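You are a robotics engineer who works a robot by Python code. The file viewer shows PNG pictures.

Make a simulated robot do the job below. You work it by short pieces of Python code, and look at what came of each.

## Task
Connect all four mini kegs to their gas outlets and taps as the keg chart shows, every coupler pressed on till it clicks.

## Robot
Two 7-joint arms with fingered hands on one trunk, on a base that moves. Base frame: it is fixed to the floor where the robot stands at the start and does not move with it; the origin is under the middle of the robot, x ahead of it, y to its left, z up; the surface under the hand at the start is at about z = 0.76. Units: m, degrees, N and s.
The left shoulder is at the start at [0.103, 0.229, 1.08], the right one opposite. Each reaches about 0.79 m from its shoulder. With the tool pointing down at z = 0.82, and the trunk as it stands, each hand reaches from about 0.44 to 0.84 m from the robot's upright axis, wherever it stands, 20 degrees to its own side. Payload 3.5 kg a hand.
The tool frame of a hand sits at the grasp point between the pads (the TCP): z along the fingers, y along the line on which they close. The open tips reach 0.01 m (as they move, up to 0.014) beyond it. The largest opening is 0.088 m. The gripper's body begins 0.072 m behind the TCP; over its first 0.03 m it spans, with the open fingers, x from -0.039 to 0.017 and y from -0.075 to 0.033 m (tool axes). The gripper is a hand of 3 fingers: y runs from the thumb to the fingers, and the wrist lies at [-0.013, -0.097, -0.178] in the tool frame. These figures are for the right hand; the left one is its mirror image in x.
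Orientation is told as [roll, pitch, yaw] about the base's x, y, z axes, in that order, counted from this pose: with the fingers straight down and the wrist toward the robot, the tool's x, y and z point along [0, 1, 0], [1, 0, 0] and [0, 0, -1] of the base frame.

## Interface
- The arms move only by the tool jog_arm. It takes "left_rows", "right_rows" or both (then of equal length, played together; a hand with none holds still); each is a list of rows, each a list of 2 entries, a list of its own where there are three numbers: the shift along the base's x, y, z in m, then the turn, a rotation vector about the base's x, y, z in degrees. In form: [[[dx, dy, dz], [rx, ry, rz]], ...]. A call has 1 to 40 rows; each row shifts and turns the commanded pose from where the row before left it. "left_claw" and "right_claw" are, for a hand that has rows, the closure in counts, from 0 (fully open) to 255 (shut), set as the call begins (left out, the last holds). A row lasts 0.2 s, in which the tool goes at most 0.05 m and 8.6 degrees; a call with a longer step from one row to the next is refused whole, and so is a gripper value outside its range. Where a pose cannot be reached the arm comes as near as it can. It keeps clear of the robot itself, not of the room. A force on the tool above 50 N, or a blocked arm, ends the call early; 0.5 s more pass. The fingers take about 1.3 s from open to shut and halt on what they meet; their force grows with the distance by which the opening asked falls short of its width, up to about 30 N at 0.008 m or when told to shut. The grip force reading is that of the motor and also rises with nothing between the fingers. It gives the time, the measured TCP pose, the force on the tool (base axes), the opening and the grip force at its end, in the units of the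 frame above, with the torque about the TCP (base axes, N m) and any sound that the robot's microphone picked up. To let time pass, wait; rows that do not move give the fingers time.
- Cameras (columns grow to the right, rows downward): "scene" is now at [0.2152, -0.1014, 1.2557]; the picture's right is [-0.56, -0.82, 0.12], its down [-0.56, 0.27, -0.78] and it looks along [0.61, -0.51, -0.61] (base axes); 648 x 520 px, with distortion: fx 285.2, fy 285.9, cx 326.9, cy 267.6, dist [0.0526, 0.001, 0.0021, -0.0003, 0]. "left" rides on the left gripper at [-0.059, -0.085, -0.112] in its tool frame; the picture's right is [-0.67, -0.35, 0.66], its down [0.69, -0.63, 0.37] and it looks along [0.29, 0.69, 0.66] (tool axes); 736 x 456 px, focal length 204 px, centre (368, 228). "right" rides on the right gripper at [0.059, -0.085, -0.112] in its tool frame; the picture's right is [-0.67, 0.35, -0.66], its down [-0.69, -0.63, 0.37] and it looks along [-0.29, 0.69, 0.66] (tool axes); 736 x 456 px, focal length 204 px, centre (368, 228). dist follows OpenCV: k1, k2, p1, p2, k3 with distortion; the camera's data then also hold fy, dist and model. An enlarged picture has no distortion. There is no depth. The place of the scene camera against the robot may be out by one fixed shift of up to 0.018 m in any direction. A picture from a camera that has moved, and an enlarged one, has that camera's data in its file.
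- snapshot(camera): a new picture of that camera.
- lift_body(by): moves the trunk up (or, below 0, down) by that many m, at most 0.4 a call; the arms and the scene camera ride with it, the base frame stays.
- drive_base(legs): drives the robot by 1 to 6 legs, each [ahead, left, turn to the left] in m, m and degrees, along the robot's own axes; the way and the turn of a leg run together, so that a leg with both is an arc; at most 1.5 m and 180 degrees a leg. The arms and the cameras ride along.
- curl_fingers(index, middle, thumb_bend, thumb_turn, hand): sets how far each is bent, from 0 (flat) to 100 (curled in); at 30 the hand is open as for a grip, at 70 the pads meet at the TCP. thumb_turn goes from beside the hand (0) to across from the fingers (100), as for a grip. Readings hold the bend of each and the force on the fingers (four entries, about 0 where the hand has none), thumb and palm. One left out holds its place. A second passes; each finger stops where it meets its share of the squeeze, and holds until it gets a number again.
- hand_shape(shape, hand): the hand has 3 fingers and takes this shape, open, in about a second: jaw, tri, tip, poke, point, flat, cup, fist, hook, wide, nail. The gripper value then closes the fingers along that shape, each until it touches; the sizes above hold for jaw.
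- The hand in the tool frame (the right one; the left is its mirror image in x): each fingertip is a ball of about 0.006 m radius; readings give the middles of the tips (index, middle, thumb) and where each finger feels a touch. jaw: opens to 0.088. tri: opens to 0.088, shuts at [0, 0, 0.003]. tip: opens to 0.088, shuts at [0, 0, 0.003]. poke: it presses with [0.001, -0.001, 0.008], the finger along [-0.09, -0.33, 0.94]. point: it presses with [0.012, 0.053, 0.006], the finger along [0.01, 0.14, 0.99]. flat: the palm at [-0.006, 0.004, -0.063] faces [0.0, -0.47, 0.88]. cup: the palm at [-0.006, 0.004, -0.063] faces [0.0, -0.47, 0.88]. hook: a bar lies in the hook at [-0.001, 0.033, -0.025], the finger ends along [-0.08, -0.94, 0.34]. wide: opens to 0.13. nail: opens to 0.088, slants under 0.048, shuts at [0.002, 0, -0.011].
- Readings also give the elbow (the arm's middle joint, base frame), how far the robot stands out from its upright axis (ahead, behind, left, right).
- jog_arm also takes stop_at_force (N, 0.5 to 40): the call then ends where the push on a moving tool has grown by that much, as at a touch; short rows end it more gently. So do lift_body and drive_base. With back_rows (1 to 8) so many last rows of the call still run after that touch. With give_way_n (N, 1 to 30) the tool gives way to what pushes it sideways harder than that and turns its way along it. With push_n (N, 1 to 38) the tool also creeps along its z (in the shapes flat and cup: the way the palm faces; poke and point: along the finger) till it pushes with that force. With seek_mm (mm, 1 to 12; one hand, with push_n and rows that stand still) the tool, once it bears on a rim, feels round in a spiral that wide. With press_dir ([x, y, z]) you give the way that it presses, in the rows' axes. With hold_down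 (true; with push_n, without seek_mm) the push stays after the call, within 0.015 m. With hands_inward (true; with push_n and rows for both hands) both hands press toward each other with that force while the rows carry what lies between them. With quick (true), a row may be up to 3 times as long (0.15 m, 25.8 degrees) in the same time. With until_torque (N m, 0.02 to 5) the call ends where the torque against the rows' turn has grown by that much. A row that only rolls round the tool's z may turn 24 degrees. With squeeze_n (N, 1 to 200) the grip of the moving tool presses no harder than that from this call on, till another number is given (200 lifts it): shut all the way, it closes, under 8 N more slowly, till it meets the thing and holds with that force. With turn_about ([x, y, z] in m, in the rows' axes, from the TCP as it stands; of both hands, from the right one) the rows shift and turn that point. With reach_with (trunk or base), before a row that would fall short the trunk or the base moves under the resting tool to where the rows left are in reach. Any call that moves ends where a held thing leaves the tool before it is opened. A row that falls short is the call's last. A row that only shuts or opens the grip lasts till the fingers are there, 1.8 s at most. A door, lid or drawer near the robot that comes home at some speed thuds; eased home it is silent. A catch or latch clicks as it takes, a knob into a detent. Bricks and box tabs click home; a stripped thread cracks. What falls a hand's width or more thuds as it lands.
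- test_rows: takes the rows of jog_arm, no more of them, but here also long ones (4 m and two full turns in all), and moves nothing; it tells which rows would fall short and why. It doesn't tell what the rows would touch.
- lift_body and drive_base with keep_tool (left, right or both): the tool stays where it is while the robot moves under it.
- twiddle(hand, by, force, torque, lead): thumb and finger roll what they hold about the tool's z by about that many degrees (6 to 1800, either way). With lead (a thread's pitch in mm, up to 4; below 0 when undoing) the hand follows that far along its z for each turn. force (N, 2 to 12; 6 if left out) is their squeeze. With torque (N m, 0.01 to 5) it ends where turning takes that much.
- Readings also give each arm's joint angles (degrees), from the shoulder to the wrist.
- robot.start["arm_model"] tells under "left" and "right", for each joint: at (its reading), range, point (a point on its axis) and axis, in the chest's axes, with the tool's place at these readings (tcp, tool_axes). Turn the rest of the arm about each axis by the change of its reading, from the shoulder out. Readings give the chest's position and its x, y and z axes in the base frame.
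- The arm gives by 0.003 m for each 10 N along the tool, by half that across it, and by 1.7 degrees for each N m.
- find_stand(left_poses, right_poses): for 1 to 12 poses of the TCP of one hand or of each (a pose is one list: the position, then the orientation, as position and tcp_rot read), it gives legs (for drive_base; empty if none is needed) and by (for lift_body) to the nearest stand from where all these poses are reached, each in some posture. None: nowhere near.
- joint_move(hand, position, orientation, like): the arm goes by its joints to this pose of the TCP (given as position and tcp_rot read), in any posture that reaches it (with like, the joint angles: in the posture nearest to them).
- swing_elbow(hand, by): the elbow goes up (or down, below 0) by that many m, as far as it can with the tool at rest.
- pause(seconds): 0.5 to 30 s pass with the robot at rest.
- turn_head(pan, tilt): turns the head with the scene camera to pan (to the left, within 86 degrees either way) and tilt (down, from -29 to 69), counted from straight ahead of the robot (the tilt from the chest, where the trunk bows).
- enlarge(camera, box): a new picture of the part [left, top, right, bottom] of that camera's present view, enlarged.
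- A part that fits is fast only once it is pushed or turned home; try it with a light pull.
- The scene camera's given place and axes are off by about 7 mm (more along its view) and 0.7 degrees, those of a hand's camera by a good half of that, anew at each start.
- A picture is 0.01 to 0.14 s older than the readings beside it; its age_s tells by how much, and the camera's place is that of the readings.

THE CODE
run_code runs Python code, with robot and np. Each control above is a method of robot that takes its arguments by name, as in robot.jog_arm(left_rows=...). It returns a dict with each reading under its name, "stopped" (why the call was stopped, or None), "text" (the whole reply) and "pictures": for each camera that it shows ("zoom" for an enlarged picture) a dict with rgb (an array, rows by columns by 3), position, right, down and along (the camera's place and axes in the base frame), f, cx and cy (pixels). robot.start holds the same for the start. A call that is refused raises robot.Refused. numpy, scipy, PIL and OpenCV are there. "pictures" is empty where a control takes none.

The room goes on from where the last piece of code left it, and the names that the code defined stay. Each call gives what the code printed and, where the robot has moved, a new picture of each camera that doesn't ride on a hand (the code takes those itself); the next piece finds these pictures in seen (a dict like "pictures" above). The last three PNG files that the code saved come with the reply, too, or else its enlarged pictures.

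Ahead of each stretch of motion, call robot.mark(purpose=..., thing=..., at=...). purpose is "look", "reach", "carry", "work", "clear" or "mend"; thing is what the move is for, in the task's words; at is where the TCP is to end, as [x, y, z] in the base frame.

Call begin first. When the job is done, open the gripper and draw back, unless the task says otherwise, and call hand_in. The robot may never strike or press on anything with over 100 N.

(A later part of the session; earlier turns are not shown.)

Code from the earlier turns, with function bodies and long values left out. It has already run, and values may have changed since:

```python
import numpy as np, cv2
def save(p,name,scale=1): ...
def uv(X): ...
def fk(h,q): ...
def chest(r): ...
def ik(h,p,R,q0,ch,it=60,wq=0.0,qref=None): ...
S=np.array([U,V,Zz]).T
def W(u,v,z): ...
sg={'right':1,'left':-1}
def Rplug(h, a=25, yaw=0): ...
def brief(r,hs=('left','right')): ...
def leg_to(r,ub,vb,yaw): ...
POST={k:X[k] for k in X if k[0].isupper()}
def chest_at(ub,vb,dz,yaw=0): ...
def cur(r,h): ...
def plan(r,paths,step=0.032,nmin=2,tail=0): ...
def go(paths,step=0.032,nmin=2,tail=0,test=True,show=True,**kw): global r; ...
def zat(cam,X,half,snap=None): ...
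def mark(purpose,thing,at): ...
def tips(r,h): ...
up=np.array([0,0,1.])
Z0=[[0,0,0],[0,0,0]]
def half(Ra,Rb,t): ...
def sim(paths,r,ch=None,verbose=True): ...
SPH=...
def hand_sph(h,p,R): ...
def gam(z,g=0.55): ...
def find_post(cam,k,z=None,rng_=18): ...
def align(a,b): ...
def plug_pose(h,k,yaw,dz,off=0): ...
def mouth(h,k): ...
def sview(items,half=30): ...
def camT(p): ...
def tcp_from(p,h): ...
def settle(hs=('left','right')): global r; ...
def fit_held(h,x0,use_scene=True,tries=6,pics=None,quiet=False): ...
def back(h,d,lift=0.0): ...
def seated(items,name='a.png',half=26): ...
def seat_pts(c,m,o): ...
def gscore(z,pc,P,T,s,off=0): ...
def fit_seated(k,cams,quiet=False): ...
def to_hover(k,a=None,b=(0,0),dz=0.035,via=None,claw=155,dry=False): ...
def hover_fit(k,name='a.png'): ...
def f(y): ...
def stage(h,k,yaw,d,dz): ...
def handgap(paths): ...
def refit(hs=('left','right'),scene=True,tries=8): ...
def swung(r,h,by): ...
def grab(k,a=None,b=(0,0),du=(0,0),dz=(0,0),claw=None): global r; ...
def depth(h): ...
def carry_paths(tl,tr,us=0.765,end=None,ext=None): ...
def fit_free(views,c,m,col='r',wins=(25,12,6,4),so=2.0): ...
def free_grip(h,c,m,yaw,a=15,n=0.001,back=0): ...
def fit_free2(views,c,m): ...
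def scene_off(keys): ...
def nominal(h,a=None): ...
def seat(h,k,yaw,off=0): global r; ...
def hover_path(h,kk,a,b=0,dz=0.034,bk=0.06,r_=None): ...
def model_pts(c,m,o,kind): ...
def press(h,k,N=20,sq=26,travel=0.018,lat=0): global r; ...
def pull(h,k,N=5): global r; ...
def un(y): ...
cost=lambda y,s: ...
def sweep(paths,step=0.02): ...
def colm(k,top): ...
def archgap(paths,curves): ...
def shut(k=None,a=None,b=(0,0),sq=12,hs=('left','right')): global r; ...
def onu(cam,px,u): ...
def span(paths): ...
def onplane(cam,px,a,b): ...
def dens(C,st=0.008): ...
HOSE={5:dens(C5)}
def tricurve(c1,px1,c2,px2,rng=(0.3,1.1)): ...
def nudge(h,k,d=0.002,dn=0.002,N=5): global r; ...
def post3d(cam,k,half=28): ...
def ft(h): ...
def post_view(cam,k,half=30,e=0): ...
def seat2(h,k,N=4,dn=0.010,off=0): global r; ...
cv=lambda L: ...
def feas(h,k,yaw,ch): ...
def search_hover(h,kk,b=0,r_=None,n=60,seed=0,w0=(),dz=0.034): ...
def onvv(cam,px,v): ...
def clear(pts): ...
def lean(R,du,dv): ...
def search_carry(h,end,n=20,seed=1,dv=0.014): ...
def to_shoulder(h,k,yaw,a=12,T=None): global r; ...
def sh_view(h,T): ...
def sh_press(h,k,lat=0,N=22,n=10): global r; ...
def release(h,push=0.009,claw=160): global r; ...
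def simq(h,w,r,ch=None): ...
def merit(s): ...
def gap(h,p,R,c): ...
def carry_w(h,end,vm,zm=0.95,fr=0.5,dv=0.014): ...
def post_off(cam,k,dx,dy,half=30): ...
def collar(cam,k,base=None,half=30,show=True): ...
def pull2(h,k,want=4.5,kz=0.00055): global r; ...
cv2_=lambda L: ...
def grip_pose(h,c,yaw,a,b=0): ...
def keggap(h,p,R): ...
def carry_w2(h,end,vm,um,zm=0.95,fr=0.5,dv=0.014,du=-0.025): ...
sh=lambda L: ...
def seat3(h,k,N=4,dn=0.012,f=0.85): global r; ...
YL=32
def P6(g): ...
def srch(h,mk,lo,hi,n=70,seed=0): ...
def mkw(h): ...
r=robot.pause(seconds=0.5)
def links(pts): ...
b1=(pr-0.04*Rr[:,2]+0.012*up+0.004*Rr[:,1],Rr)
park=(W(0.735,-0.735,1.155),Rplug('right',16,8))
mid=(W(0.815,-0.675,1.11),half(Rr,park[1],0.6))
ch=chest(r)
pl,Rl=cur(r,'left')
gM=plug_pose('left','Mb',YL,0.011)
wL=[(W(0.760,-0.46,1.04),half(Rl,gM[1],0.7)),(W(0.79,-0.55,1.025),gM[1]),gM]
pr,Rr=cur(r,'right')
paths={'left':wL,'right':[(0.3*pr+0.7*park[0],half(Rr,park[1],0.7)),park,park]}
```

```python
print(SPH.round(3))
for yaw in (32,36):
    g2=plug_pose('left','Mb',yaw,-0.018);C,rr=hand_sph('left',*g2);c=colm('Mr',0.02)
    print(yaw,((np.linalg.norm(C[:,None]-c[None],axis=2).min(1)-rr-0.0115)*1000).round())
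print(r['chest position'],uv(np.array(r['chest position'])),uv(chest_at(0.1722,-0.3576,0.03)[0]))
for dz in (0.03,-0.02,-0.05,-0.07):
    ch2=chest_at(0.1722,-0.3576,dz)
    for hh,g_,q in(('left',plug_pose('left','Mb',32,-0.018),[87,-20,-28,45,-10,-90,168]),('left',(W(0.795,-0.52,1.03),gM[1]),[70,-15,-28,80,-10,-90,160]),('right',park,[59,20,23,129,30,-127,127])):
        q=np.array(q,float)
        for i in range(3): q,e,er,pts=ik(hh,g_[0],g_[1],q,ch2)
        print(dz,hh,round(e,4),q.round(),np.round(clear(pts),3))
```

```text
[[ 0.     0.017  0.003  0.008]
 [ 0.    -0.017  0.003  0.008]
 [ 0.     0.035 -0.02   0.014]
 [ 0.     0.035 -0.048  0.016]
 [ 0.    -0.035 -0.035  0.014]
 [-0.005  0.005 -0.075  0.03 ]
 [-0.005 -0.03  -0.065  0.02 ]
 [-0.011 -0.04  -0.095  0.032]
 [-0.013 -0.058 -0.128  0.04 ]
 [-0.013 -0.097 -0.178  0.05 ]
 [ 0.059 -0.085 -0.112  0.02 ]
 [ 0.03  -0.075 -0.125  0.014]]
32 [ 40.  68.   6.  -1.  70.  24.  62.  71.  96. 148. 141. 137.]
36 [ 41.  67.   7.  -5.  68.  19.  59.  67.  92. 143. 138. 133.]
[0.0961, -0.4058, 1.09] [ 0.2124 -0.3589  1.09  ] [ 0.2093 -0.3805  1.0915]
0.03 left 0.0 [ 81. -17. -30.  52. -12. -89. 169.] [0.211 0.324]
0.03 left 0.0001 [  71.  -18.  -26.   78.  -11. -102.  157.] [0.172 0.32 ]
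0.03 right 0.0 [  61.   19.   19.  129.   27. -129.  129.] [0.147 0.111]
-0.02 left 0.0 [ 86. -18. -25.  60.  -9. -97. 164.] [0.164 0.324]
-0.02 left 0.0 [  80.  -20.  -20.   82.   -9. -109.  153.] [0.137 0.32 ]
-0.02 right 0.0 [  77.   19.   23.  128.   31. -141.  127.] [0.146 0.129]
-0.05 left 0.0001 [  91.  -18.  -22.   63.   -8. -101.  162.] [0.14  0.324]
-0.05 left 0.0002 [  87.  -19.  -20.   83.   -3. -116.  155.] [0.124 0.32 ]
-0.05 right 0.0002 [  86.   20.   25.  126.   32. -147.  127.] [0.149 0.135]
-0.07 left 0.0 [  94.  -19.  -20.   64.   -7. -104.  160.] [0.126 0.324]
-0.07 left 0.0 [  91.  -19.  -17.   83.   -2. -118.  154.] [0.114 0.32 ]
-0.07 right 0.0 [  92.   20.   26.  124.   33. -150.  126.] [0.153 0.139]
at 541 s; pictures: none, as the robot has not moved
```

```python
gM=plug_pose('left','Mb',YL,0.011)
mark('carry','Mead keg beer coupler',gM[0])
pl,Rl=cur(r,'left');pr,Rr=cur(r,'right')
paths={'left':[(W(0.765,-0.43,1.042),half(Rl,gM[1],0.7)),(W(0.785,-0.505,1.032),gM[1])],'right':[(0.4*pr+0.6*park[0],half(Rr,park[1],0.6)),park]}
sim(paths,r);archgap({'left':paths['left']},{'Mr':np.vstack([colm('Mr',0.06),HOSE[4]]),'Sb':colm('Sb',0.1)})
go(paths,step=0.028);settle();ch=chest(r)
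print(clear(fk('right',r['right_joint angles'])[2]@ch[1].T+ch[0]),r['left_finger forces'])
```

```text
left 8 maxerr 0.0 min table 0.098 min rack 0.325 qend [  72.  -16.  -31.   79.   -5. -108.  162.] q6 min -116.0
right 8 maxerr 0.0001 min table 0.127 min rack 0.113 qend [  59.   20.   23.  129.   30. -127.  127.] q6 min -127.0
every row is in reach
left fingertips at the last pose, as now bent (base frame): [[0.614, -0.71, 1.034], [0.611, -0.706, 1.021], [0.589, -0.728, 1.029]]
right fingertips at the last pose, as now bent (base frame): [[0.484, -0.943, 1.158], [0.48, -0.942, 1.145], [0.49, -0.896, 1.153]]
left 13 {'Mr': (np.float64(0.03), 12), 'Sb': (np.float64(0.052), 7)}
t 543.6 stopped None base [0.0581, -0.3925, -17.3] chest [0.0961, -0.4068, 1.0908]
  left uvz [ 0.7863 -0.5081  1.028 ] rot [-68.5, -0.9, 40.9] F [-0.2, 1.0, 0.0] open 0.0188 gf 9.7 elb [ 0.506 -0.251  0.96 ] q [76.5, -9.1, -39.1, 77.9, 8.1, -113.4, 172.8]
  right uvz [ 0.7339 -0.7342  1.1544] rot [74.1, -0.1, -98.8] F [0.1, -0.1, 0.3] open 0.0345 gf 0.2 elb [ 0.501 -0.667  0.91 ] q [57.0, 20.7, 22.7, 129.4, 29.9, -125.5, 127.6]
   err left [ 1.3 -3.1 -4. ] 0.3
   err right [-1.1  0.8 -0.6] 0.5
   out [0.633, 0.238, 0.316, 0.434] {}
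(np.float64(0.142), np.float64(0.117)) [4.9, 3.4, 0.1, 0.0, 8.8, 0.0]
at 544 s; pictures: scene
```

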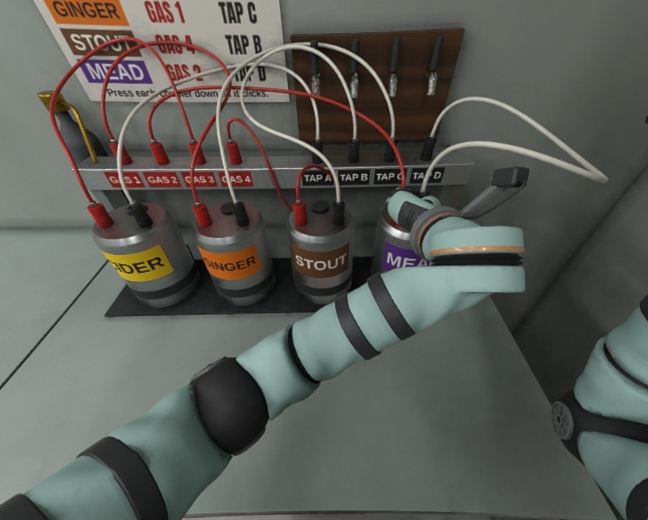

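```python
def tst(yaw):
    g1=plug_pose('left','Mb',yaw,0.011);g2=plug_pose('left','Mb',yaw,-0.02)
    w=[(g1[0]+W(-0.025,0.008,0.008),g1[1]),g1,g2]
    print(yaw,robot.test_rows(**plan(r,{'left':w},step=0.015))['text'].split('\n')[0][:330])
for yaw in (32,34): tst(yaw)
r=robot.lift_body(by=-0.09,keep_tool='both');brief(r);settle();ch=chest(r)
print([np.round(clear(fk(hh,r[hh+'_joint angles'])[2]@ch[1].T+ch[0]),3) for hh in sg],r['left_finger forces'],r.get('heard'))
refit(('left',));depth('left')
for yaw in (30,32,34): tst(yaw)
```

```text
32 left hand would fall short: row 5, 6, 7, 8, 9 (row 5: the arm would meet the robot's body; short by 0.017 m and 0.0 degrees; the last pose is in reach with the trunk moved by -0.05 m; with reach_with the robot looks for a place from which the rows are in reach)
34 left hand would fall short: row 6, 7, 8, 9 (row 6: the arm would meet the robot's body; short by 0.006 m and 0.0 degrees; the last pose is in reach with the trunk moved by -0.05 m; with reach_with the robot looks for a place from which the rows are in reach)
t 545.9 stopped None base [0.0581, -0.3925, -17.3] chest [0.1316, -0.4177, 1.0019]
  left uvz [ 0.7888 -0.5063  1.0301] rot [-68.6, -0.8, 40.8] F [-0.7, 0.2, 0.9] open 0.0188 gf 9.8 elb [ 0.537 -0.29   0.893] q [89.9, -13.5, -28.0, 84.3, 10.1, -126.3, 166.2]
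  right uvz [ 0.7331 -0.7345  1.1543] rot [74.6, 0.0, -99.3] F [0.3, 1.2, -0.2] open 0.0345 gf 0.0 elb [ 0.596 -0.625  0.914] q [86.0, 20.7, 29.3, 127.8, 35.3, -147.5, 125.0]
[array([0.144, 0.152]), array([0.126, 0.326])] [5.0, 3.2, 0.0, 0.1, 8.6, 0.0] None
left in hand mm [ 2.4  0.1 -0.2] tilt [28.  -1.7] off [ 13. -12.] score -57.9 tipdist [16.  16.3 15.2] along [-5.3  7.6 -0.1]
     mouths [(np.float64(-57.9), [14.5, -0.4, 6.2], [28.0, -2.0]), (np.float64(-57.6), [14.6, -0.5, 6.5], [28.0, -3.0]), (np.float64(-52.1), [15.4, -1.0, 4.9], [25.0, -3.0])]
     [5.0, 3.2, 0.0, 0.1, 8.6, 0.0]
    left tips beyond the axis, mm (index, middle, thumb) [ 6.6 -0.8  2.9]
30 left hand would fall short: row 3, 4, 5 (row 3: the arm would meet the robot's body; short by 0.011 m and 2.0 degrees; no clear posture reaches the last pose from here; it does with the base 0.0 m ahead and -0.1 to the left; it does with the tool turned by [-4.0, 5.0, -13.0] degrees about the base axes; with reach_with the robot
32 left hand would fall short: row 4, 5 (row 4: the arm would meet the robot's body; short by 0.014 m and 2.0 degrees; another posture of the arm reaches the last pose; with reach_with the robot looks for a place from which the rows are in reach)
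34 left hand would fall short: row 5 (row 5: the arm would meet the robot's body; short by 0.009 m and 0.0 degrees; another posture of the arm reaches the last pose; with reach_with the robot looks for a place from which the rows are in reach)
at 546 s; pictures: scene, l.png
```

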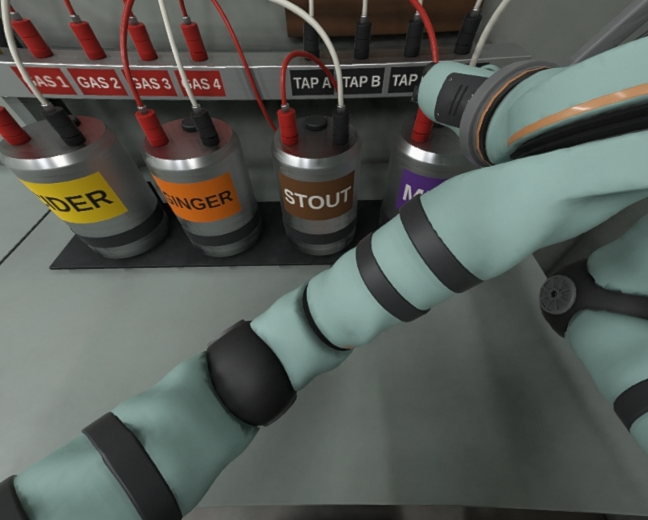

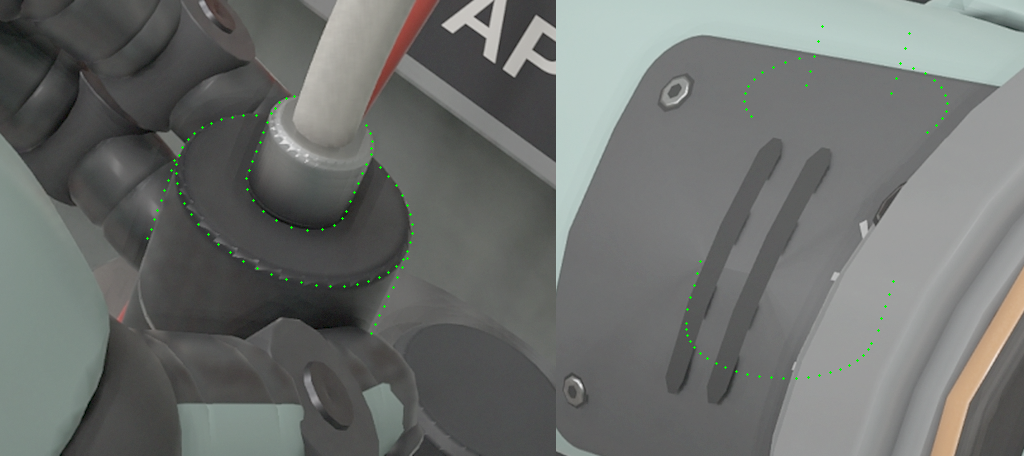

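```python
def tst2(yaw,dv,du=0):
    o=W(du,dv,0);g1=plug_pose('left','Mb',yaw,0.011,o);g2=plug_pose('left','Mb',yaw,-0.022,o)
    w=[(g1[0]+W(-0.025,0.008,0.008),g1[1]),g1,g2]
    print(yaw,dv,du,robot.test_rows(**plan(r,{'left':w},step=0.015))['text'].split('\n')[0][:130])
for dv in (0.015,0.025,0.035,0.045):
    for yaw in (30,33): tst2(yaw,dv)
for yaw in (36,38): tst2(yaw,0)
for yaw in (30,33,36):print(yaw,gap('left',*plug_pose('left','Mb',yaw,-0.018),colm('Mr',0.03))-0.0075)
print([ (k,v) for k,v in r.items() if 'out' in k or 'stands' in k])
print(uv(fk('right',r['right_joint angles'])[2][1]@ch[1].T+ch[0]))
```

```text
30 0.015 0 left hand would fall short: row 3, 4 (row 3: the arm would meet the robot's body; short by 0.004 m and 1.0 degrees; another postur
33 0.015 0 every row is in reach
30 0.025 0 every row is in reach
33 0.025 0 every row is in reach
30 0.035 0 every row is in reach
33 0.035 0 every row is in reach
30 0.045 0 every row is in reach
33 0.045 0 every row is in reach
36 0 0 every row is in reach
38 0 0 every row is in reach
30 -0.0004999999999999996
33 -0.0024999999999999996
36 -0.0045
[('left hand out of reach, approached as far as the arm can', 'row 1'), ('stands out', [0.633, 0.242, 0.318, 0.434])]
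[ 0.3147 -0.5947  0.9935]
at 546 s; pictures: scene
```

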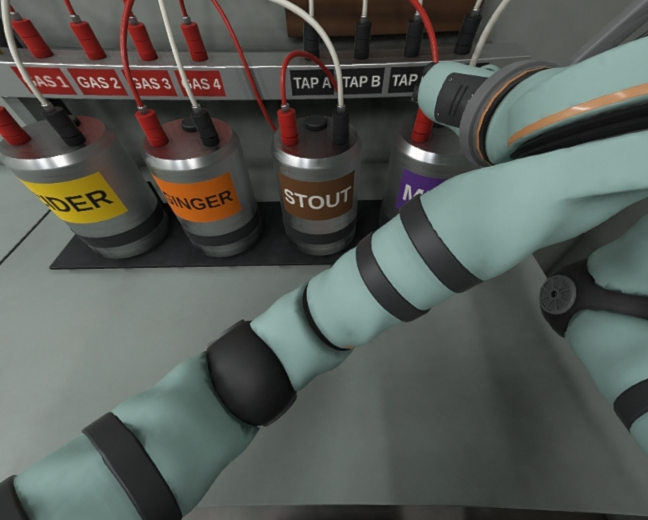

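```python
r=robot.drive_base(legs=[[0.0,-0.035,0.0]]);brief(r);settle();ch=chest(r)
print(r.get('heard'),uv(np.r_[r['robot x, y, heading'][:2],0]),clear(fk('right',r['right_joint angles'])[2]@ch[1].T+ch[0]))
refit(('left',),scene=False);depth('left');h='left'
for yaw in (29,31): tst(yaw)
save(collar('left','Mb'),'a.png')
```

```text
t 547.5 stopped None base [0.047, -0.4253, -17.4] chest [0.1227, -0.4499, 1.0029]
  left uvz [ 0.7877 -0.5407  1.0294] rot [-68.6, -0.7, 40.8] F [0.2, 0.8, 0.2] open 0.0188 gf 10.5 elb [ 0.539 -0.32   0.894] q [89.8, -13.5, -28.0, 84.4, 10.1, -126.3, 166.2]
  right uvz [ 0.7346 -0.7678  1.1535] rot [74.6, 0.0, -99.3] F [-0.1, 1.0, -0.1] open 0.0345 gf 0.0 elb [ 0.593 -0.659  0.911] q [85.9, 20.7, 29.2, 127.8, 35.2, -147.4, 125.1]
None [ 0.1713 -0.3921  0.    ] (np.float64(0.144), np.float64(0.119))
left in hand mm [2.6 0.8 0.4] tilt [29.1 -1.2] off [ 2. -2.] score -59.4 tipdist [15.2 15.5 15.9] along [-5.5  7.3 -0.7]
     mouths [(np.float64(-59.4), [14.6, 0.5, 7.1], [29.0, -1.0]), (np.float64(-58.2), [14.6, 0.2, 6.9], [29.0, -2.0]), (np.float64(-56.6), [14.6, 0.2, 7.4], [30.0, -2.0])]
     [4.9, 3.4, 0.0, 0.0, 8.8, 0.0]
    left tips beyond the axis, mm (index, middle, thumb) [ 6.2 -1.4  2.5]
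29 every row is in reach
31 every row is in reach
Mb collar px (-4, -6) score 9.6 offset [0.1 0.9 0.2]
at 548 s; pictures: scene, l.png, a.png
```

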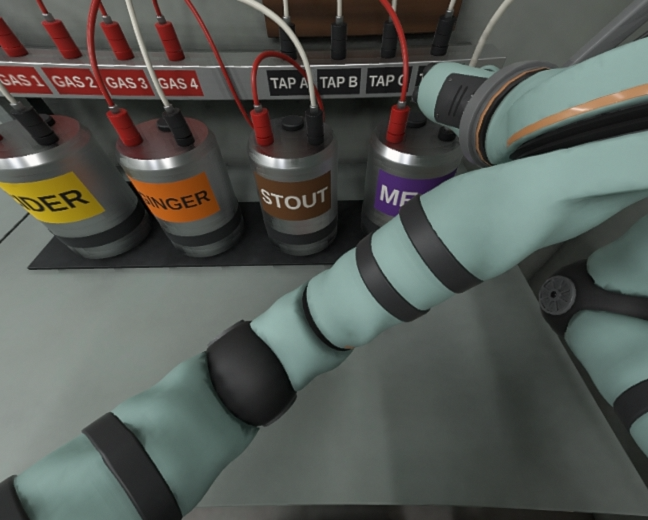

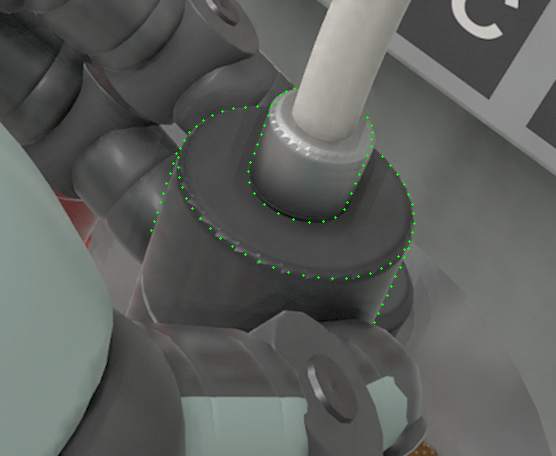

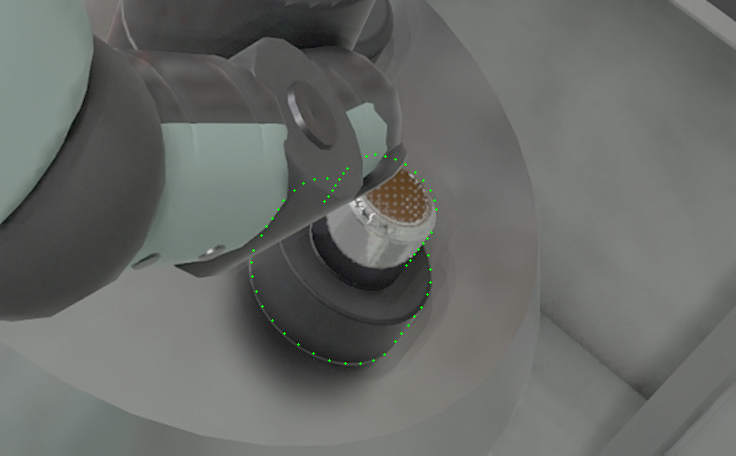

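```python
YL=30;gM=plug_pose('left','Mb',YL,0.010)
go({'left':[(gM[0]+W(-0.018,0.004,0.008),gM[1]),gM]},step=0.015,tail=1,squeeze_n=12);settle(['left'])
refit(('left',),scene=False);depth('left')
save(collar('left','Mb'),'a.png');print(mouth('left','Mb'))
```

```text
t 549.7 stopped None base [0.047, -0.4252, -17.4] chest [0.1228, -0.45, 1.0029]
  left uvz [ 0.8401 -0.5601  1.0044] rot [-61.0, -1.0, 42.8] F [0.1, 0.8, -0.2] open 0.0193 gf 11.8 elb [ 0.557 -0.323  0.951] q [101.7, -9.3, -31.8, 63.0, 22.5, -120.8, 171.8]
   err left [ 1.5 -1.  -0.6] 0.2
   out [0.686, 0.241, 0.316, 0.434] {}
left in hand mm [2.9 0.4 0.3] tilt [31.3 -1.1] off [-1. -1.] score -58.3 tipdist [15.1 14.7 15.6] along [-5.4  5.9 -0.8]
     mouths [(np.float64(-58.3), [14.6, 0.2, 7.4], [31.0, -1.0]), (np.float64(-58.2), [14.7, 0.2, 7.5], [31.0, -1.0]), (np.float64(-58.2), [14.6, 0.1, 7.3], [31.0, -1.0])]
     [6.2, 3.6, 0.2, 0.0, 10.3, 0.0]
    left tips beyond the axis, mm (index, middle, thumb) [ 5.8 -1.1  2.8]
Mb collar px (-2, -4) score 9.6 offset [0.1 0.4 0.2]
(array([ 0.8, -0.9, 10.9]), array([ 2.1, -1.3]))
at 550 s; pictures: scene, l.png, a.png
```

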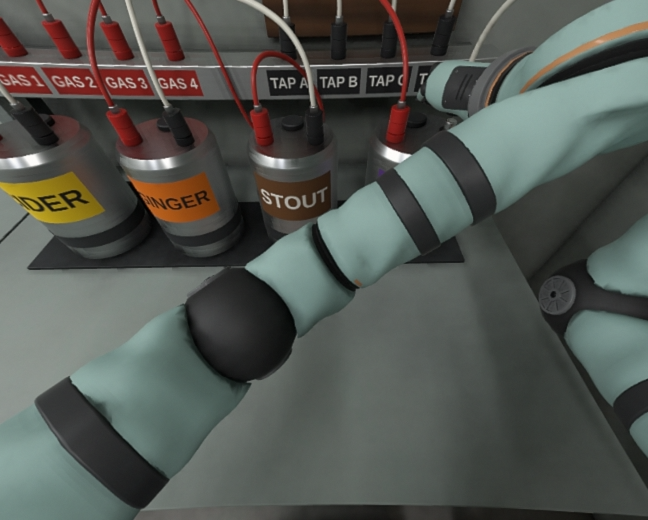

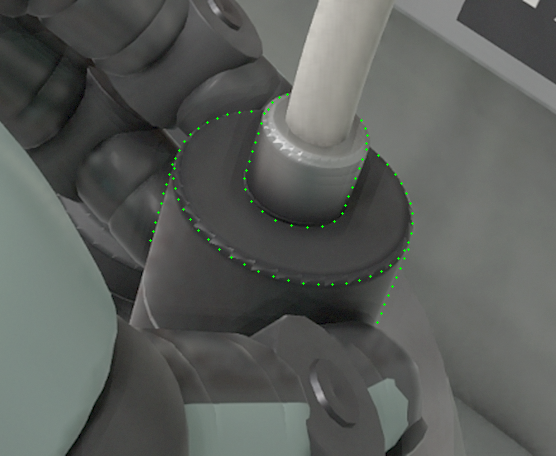

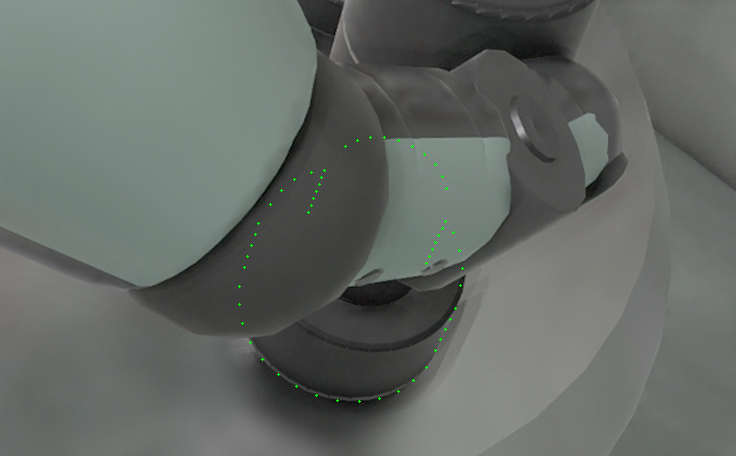

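```python
h='left';mark('work','Mead keg beer coupler',plug_pose(h,'Mb',YL,-0.011)[0])
seat3('left','Mb',f=0.6)
refit(('left',),scene=False);print(mouth(h,'Mb'));depth(h);print(r['left_joint angles'])
```

```text
seat Mb 551.5 stopped in row 6 (le None ('F', array([-0.1, -0.1, -1.2]), 'M', array([-0.03,  0.01,  0.03])) [6.3, 3.9, 0.0, 0.1, 10.6, 0.0] mouth (array([-2.1, -0. , -4.3]), array([ 0.7, -0.5]))
left in hand mm [2.9 0.4 0.4] tilt [32.2 -3. ] off [-3.  4.] score -58.5 tipdist [14.9 15.  15.1] along [-5.8  5.4 -1.5]
     mouths [(np.float64(-58.5), [14.5, -0.3, 7.6], [32.0, -3.0]), (np.float64(-57.9), [14.8, -0.4, 7.9], [32.0, -3.0]), (np.float64(-57.9), [14.6, -0.4, 7.9], [32.0, -3.0])]
     [6.3, 3.9, 0.0, 0.1, 10.6, 0.0]
(array([-2.1, -0.6, -4.2]), array([ 0.5, -2.5]))
    left tips beyond the axis, mm (index, middle, thumb) [ 5.8 -1.3  2.7]
[100.4, -9.0, -33.3, 63.5, 24.1, -121.8, 172.5]
at 551 s; pictures: scene, l.png
```

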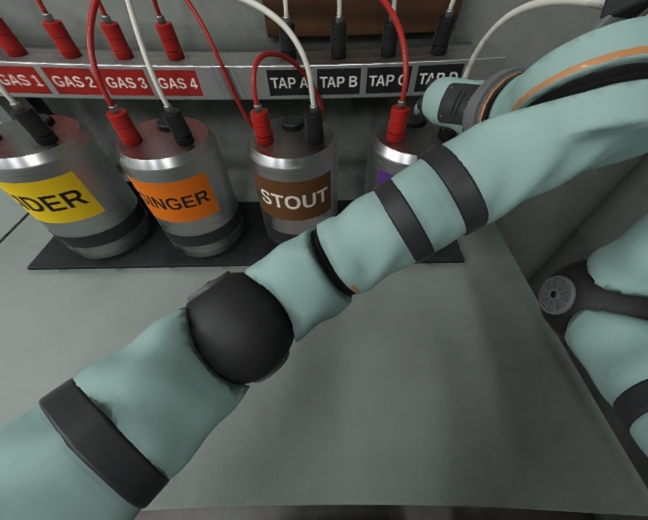

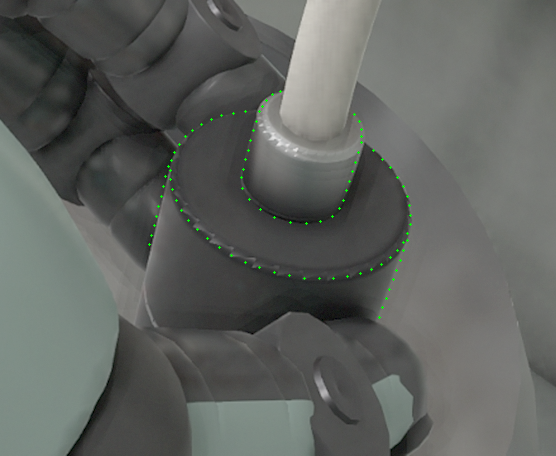

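```python
hd=press(h,'Mb',N=21,sq=26,travel=0.030,lat=W(0.0003,-0.0010,-0.001))
refit(('left',),scene=False);print(mouth(h,'Mb'));depth(h)
```

```text
press Mb stopped in row 8 (left hand): the force on the tool changed  HEARD snap F [0.1, -0.8, 4.7] [15.6, 8.8, 0.0, 0.0, 24.5, 0.0] 0.0161
  mouth (array([ -1.9,  -2.4, -13.4]), array([ 0.8, -2.3]))
left in hand mm [0.8 1.2 0.1] tilt [32.1 -2.2] off [9. 1.] score -54.9 tipdist [14.4 13.5 13.9] along [-5.1  8.3 -0.6]
     mouths [(np.float64(-54.9), [12.4, 0.7, 7.4], [32.0, -2.0]), (np.float64(-54.9), [12.4, 0.6, 7.3], [32.0, -2.0]), (np.float64(-54.6), [12.9, 0.4, 7.4], [31.0, -4.0])]
     [15.6, 8.8, 0.0, 0.0, 24.5, 0.0]
(array([ -0.8,  -2. , -11.4]), array([ 1.1, -1.6]))
    left tips beyond the axis, mm (index, middle, thumb) [ 6.8 -2.4  3. ]
at 554 s; pictures: scene, l.png
```

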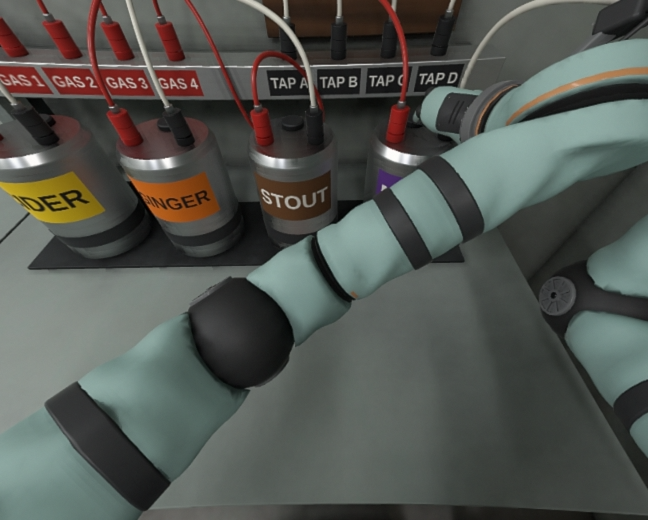

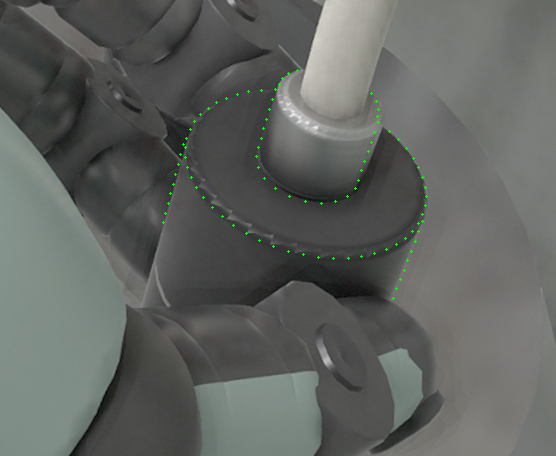

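```python
d=pull2(h,'Mb',want=4.5)
refit(('left',),scene=False);print(mouth(h,'Mb'))
```

```text
pull 5.1 mm ('F', array([-5. ,  2. , -4.7]), 'M', array([0.02, 0.03, 0.02])) None (array([  1.7,  -1.3, -11.1]), array([ 0.8, -1.6]))
left in hand mm [ 2.6  1.3 -0.2] tilt [29.7 -1.3] off [ 4. -6.] score -55.4 tipdist [14.6 14.  14.6] along [-6.9  8.4 -0.8]
     mouths [(np.float64(-55.4), [14.5, 1.0, 6.6], [30.0, -1.0]), (np.float64(-55.2), [14.2, 0.8, 7.6], [32.0, -2.0]), (np.float64(-54.5), [14.4, 0.8, 6.3], [30.0, -1.0])]
     [14.1, 10.4, 0.0, 0.0, 25.1, 0.0]
(array([  0.3,  -0.1, -12.5]), array([-0.8,  0.4]))
at 554 s; pictures: scene, l.png
```

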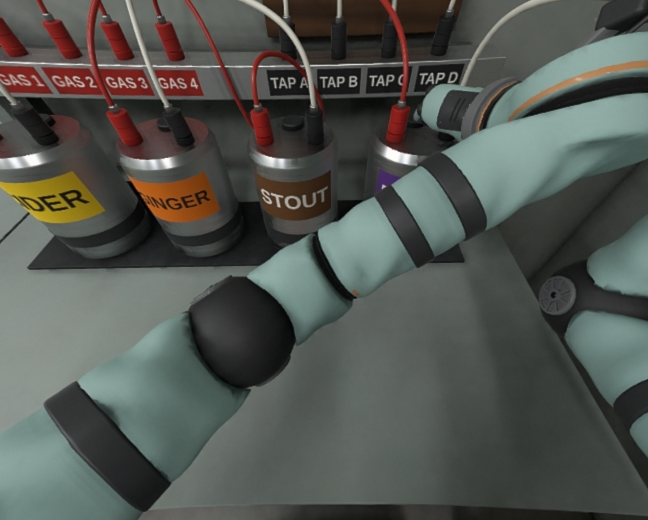

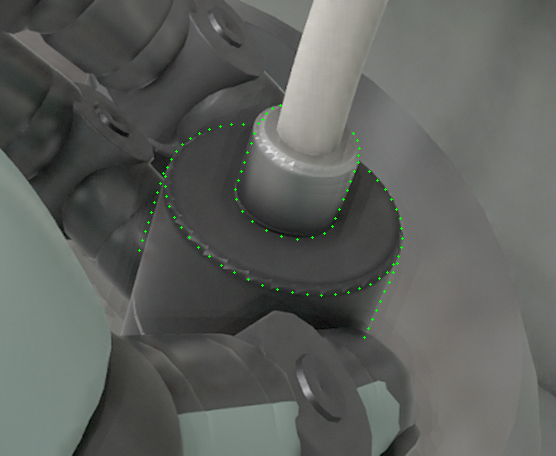

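```python
mark('clear','Mead keg beer coupler',W(0.70,-0.33,1.10))
r=robot.jog_arm(left_rows=[[[-0.0015,0.0005,-0.003],[0,0,0]]]);print(ft('left'))
r=robot.jog_arm(left_rows=[Z0,Z0,Z0],left_claw=160,squeeze_n=12);settle();print(ft('left'),r['left_finger forces'],r['left_opening'],r.get('heard'))
print([(S.T@(t-POST['Mb'])*1000).round(1) for t in tips(r,'left')])
p,R=cur(r,'left')
for e_,a_,y_ in (((0.72,-0.33,1.10),22,28),((0.72,-0.25,1.12),20,25),((0.70,-0.20,1.15),15,25)):
    w=[(p-0.045*R[:,2]+0.004*up,R),(W(0.765,-0.48,1.05),R),(W(*e_),Rplug('left',a_,y_))]
    sim({'left':w},r);archgap({'left':w},{'Mr':np.vstack([colm('Mr',0.06),HOSE[4]]),'Sb':colm('Sb',0.12),'Sr':colm('Sr',0.1)})
```

```text
('F', array([-0.3,  1.4, -1.5]), 'M', array([0.04, 0.  , 0.02]))
('F', array([ 0.2, -0.2, -0.9]), 'M', array([-0.04, -0.02,  0.01])) [0.1, 0.0, 0.0, 0.1, 0.0, 0.0] 0.0333 None
[array([14.4, 14.8,  6.5]), array([ 8.7, 19.6, -6. ]), array([-10.4, -22.9,   1.7])]
left 11 maxerr 0.0002 min table 0.11 min rack 0.308 qend [  85.  -12.   -7.  126.   25. -161.  150.] q6 min -161.0
every row is in reach
left fingertips at the last pose, as now bent (base frame): [[0.609, -0.517, 1.103], [0.606, -0.512, 1.09], [0.575, -0.546, 1.099]]
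left 17 {'Mr': (np.float64(0.012), 0), 'Sb': (np.float64(0.067), 9), 'Sr': (np.float64(0.091), 12)}
left 14 maxerr 0.0001 min table 0.117 min rack 0.308 qend [  88.   -8.    5.  132.   28. -162.  139.] q6 min -162.0
every row is in reach
left fingertips at the last pose, as now bent (base frame): [[0.631, -0.439, 1.123], [0.628, -0.435, 1.11], [0.599, -0.471, 1.119]]
left 22 {'Mr': (np.float64(0.011), 0), 'Sb': (np.float64(0.067), 9), 'Sr': (np.float64(0.091), 13)}
left 16 maxerr 0.0001 min table 0.119 min rack 0.308 qend [  95.   -7.   17.  137.   29. -162.  130.] q6 min -162.0
every row is in reach
left fingertips at the last pose, as now bent (base frame): [[0.627, -0.385, 1.153], [0.625, -0.382, 1.14], [0.595, -0.417, 1.149]]
left 26 {'Mr': (np.float64(0.011), 0), 'Sb': (np.float64(0.067), 9), 'Sr': (np.float64(0.093), 13)}
at 557 s; pictures: scene
```

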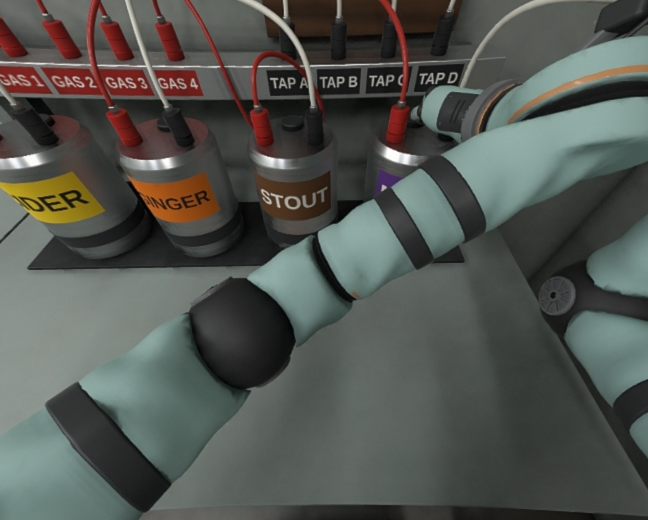

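```python
w=[(p-0.045*R[:,2]+0.002*up,R),(W(0.755,-0.46,1.02),half(R,Rplug('left',20,28),0.6)),(W(0.735,-0.30,1.0),Rplug('left',15,25))]
sim({'left':w},r);archgap({'left':w},{'Mr':np.vstack([colm('Mr',0.06),HOSE[4]]),'Sb':colm('Sb',0.12),'Sr':colm('Sr',0.1)});handgap({'left':w})
w=w[:2]
go({'left':w},step=0.025);settle()
save(fit_seated('Mb',['left']),'a.png')
```

```text
left 11 maxerr 0.0 min table 0.02 min rack 0.308 qend [  63.    8.  -23.  135.   21. -142.  162.] q6 min -148.0
every row is in reach
left fingertips at the last pose, as now bent (base frame): [[0.631, -0.491, 1.003], [0.629, -0.488, 0.99], [0.599, -0.523, 0.999]]
left 18 {'Mr': (np.float64(0.012), 0), 'Sb': (np.float64(0.071), 8), 'Sr': (np.float64(0.082), 15)}
hand gap 0.095 keg gap 0.023
t 558.4 stopped None base [0.047, -0.4252, -17.4] chest [0.1225, -0.4491, 1.0024]
  left uvz [ 0.7557 -0.4588  1.0201] rot [-65.6, -0.3, 43.8] F [-0.1, 0.1, -0.3] open 0.0334 gf 0.1 elb [ 0.544 -0.285  0.86 ] q [81.7, -7.5, -28.7, 104.8, 24.7, -148.8, 172.2]
   err left [0.7 1.2 0.1] 0.4
   out [0.606, 0.241, 0.316, 0.434] {}
Mb mouth mm [  0.1   0.1 -11.7] top leans (u,v) deg [ 1.6 -0.4] offs [array([-16.,  10.])]
at 558 s; pictures: scene, a.png
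```

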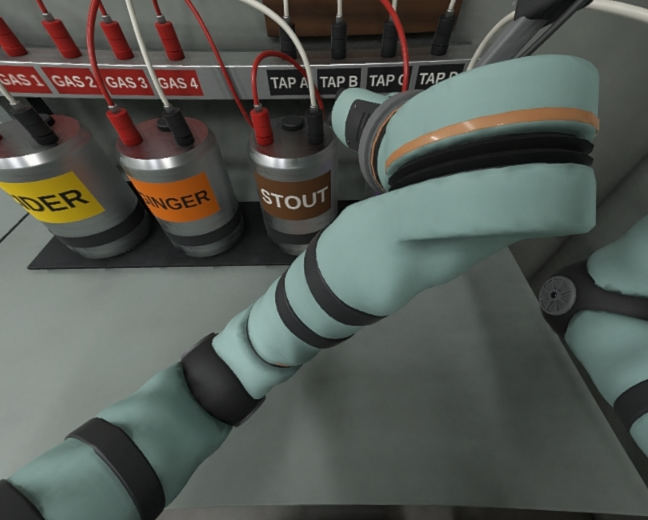

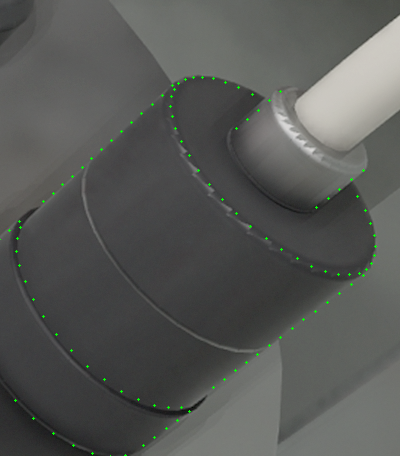

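```python
mark('clear','kegs and lines',W(0.58,0.02,0.98))
r=robot.lift_body(by=0.09);brief(r);settle();ch=chest(r)
print(r.get('heard'),clear(fk('right',r['right_joint angles'])[2]@ch[1].T+ch[0]))
```

```text
t 560.0 stopped None base [0.047, -0.4252, -17.4] chest [0.0819, -0.4369, 1.1046]
  left uvz [ 0.7564 -0.4578  1.1076] rot [-65.5, -0.8, 44.2] F [1.1, 0.4, 0.5] open 0.0334 gf 0.0 elb [ 0.513 -0.256  0.976] q [75.1, -3.1, -32.1, 97.6, 24.8, -137.3, 172.6]
  right uvz [ 0.7358 -0.7689  1.2414] rot [74.3, 0.2, -99.0] F [0.5, 0.9, -0.5] open 0.0345 gf 0.1 elb [ 0.541 -0.522  1.05 ] q [90.9, -6.8, 50.3, 122.7, -7.0, -105.1, 78.1]
None (np.float64(0.283), np.float64(0.128))
at 560 s; pictures: scene
```

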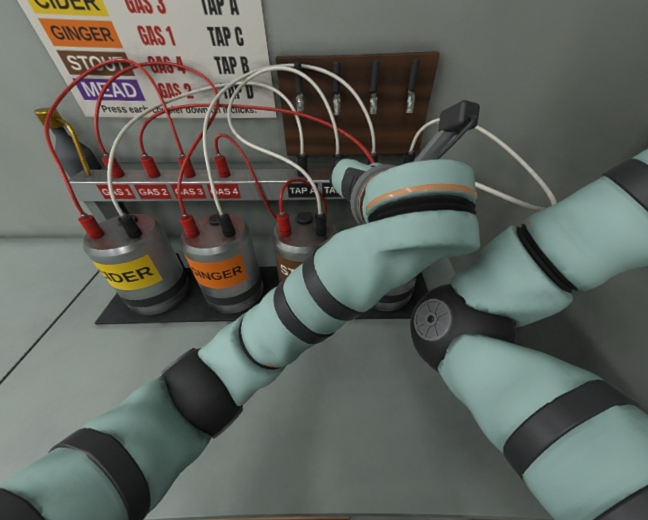

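```python
r=robot.drive_base(legs=[leg_to(r,0.07,-0.25,0)]);brief(r);settle();ch=chest(r)
paths={'left':[(W(0.62,-0.10,1.04),Rplug('left',20,22)),(W(0.58,0.06,0.99),Rplug('left',20,15))],'right':[(W(0.625,-0.60,1.12),Rplug('right',16,10)),(W(0.61,-0.57,1.02),Rplug('right',18,12))]}
sim(paths,r);handgap(paths)
```

```text
t 562.1 stopped None base [-0.0054, -0.2613, -17.1] chest [0.0196, -0.299, 1.109]
  left uvz [ 0.6553 -0.3197  1.1121] rot [-65.9, -0.8, 44.2] F [0.1, -0.2, 0.8] open 0.0334 gf 0.0 elb [ 0.414 -0.1    0.966] q [72.4, -0.8, -30.4, 103.0, 25.8, -138.2, 171.4]
  right uvz [ 0.6321 -0.6295  1.2453] rot [74.7, 0.0, -99.2] F [-1.0, 0.6, -0.1] open 0.0345 gf 0.0 elb [ 0.431 -0.366  1.05 ] q [90.9, -9.9, 45.8, 123.8, -11.2, -104.8, 79.8]
left 15 maxerr 0.0001 min table 0.148 min rack 0.444 qend [  14.   51.   -4.  141.   26. -101.  168.] q6 min -139.0
right 15 maxerr 0.0001 min table 0.157 min rack 0.205 qend [ 36. -21.  20. 139.  -6. -84.  91.] q6 min -106.0
every row is in reach
left fingertips at the last pose, as now bent (base frame): [[0.587, -0.096, 0.991], [0.583, -0.093, 0.978], [0.56, -0.133, 0.987]]
right fingertips at the last pose, as now bent (base frame): [[0.415, -0.748, 1.021], [0.411, -0.748, 1.008], [0.418, -0.701, 1.017]]
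hand gap 0.165 keg gap 0.172
at 562 s; pictures: scene
```

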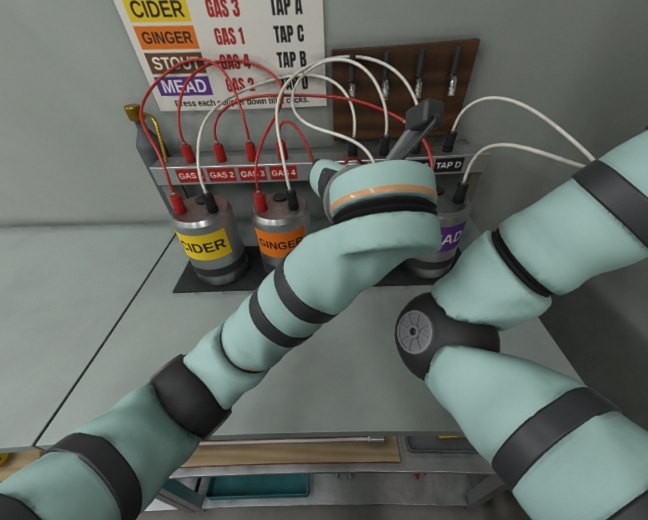

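```python
paths['left'][1]=(W(0.60,0.06,0.99),Rplug('left',20,15))
go(paths,left_claw=0,right_claw=0,tail=1);settle()
ims=[]
order=['G1','G2','G3','G4','TA','TB','TC','TD','Cr','Cb','Gr','Gb','Sr','Sb','Mr','Mb']
for k in order:
    z=zat('scene',POST[k]+0.002*up,20);im=gam(z,0.55);H,Wd=im.shape[:2]
    im=np.ascontiguousarray(cv2.resize(im[H//2-230:H//2+230,Wd//2-190:Wd//2+190],(330,400)));cv2.putText(im,k,(5,25),0,0.9,(255,255,0),2);ims.append(im)
save(np.vstack([np.hstack(ims[0:4]),np.hstack(ims[4:8])]),'a.png');save(np.vstack([np.hstack(ims[8:12]),np.hstack(ims[12:16])]),'b.png')
z=robot.enlarge(camera='scene',box=[100,0,620,310])['pictures']['zoom'];save(cv2.resize(z['rgb'],None,fx=2,fy=2,interpolation=cv2.INTER_CUBIC),'c.png')
```

```text
t 566.3 stopped None base [-0.0055, -0.2618, -17.1] chest [0.0177, -0.298, 1.1084]
  left uvz [0.5988 0.0645 0.9889] rot [-70.2, -0.3, 57.6] F [0.6, -0.1, 1.3] open 0.0822 gf 0.0 elb [0.208 0.146 0.846] q [16.2, 32.5, 3.1, 136.0, 19.0, -93.7, 145.6]
  right uvz [ 0.6092 -0.5698  1.0182] rot [72.4, 0.3, -95.3] F [0.4, -0.3, -1.3] open 0.0825 gf 0.0 elb [ 0.267 -0.533  0.823] q [28.2, 10.3, 3.0, 137.5, 6.2, -102.0, 129.9]
   err left [-1.2  4.5 -1.1] 0.4
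   err right [-0.8  0.2 -1.8] 0.5
   out [0.556, 0.243, 0.45, 0.387] {}
at 566 s; pictures: scene, a.png, b.png, c.png
```

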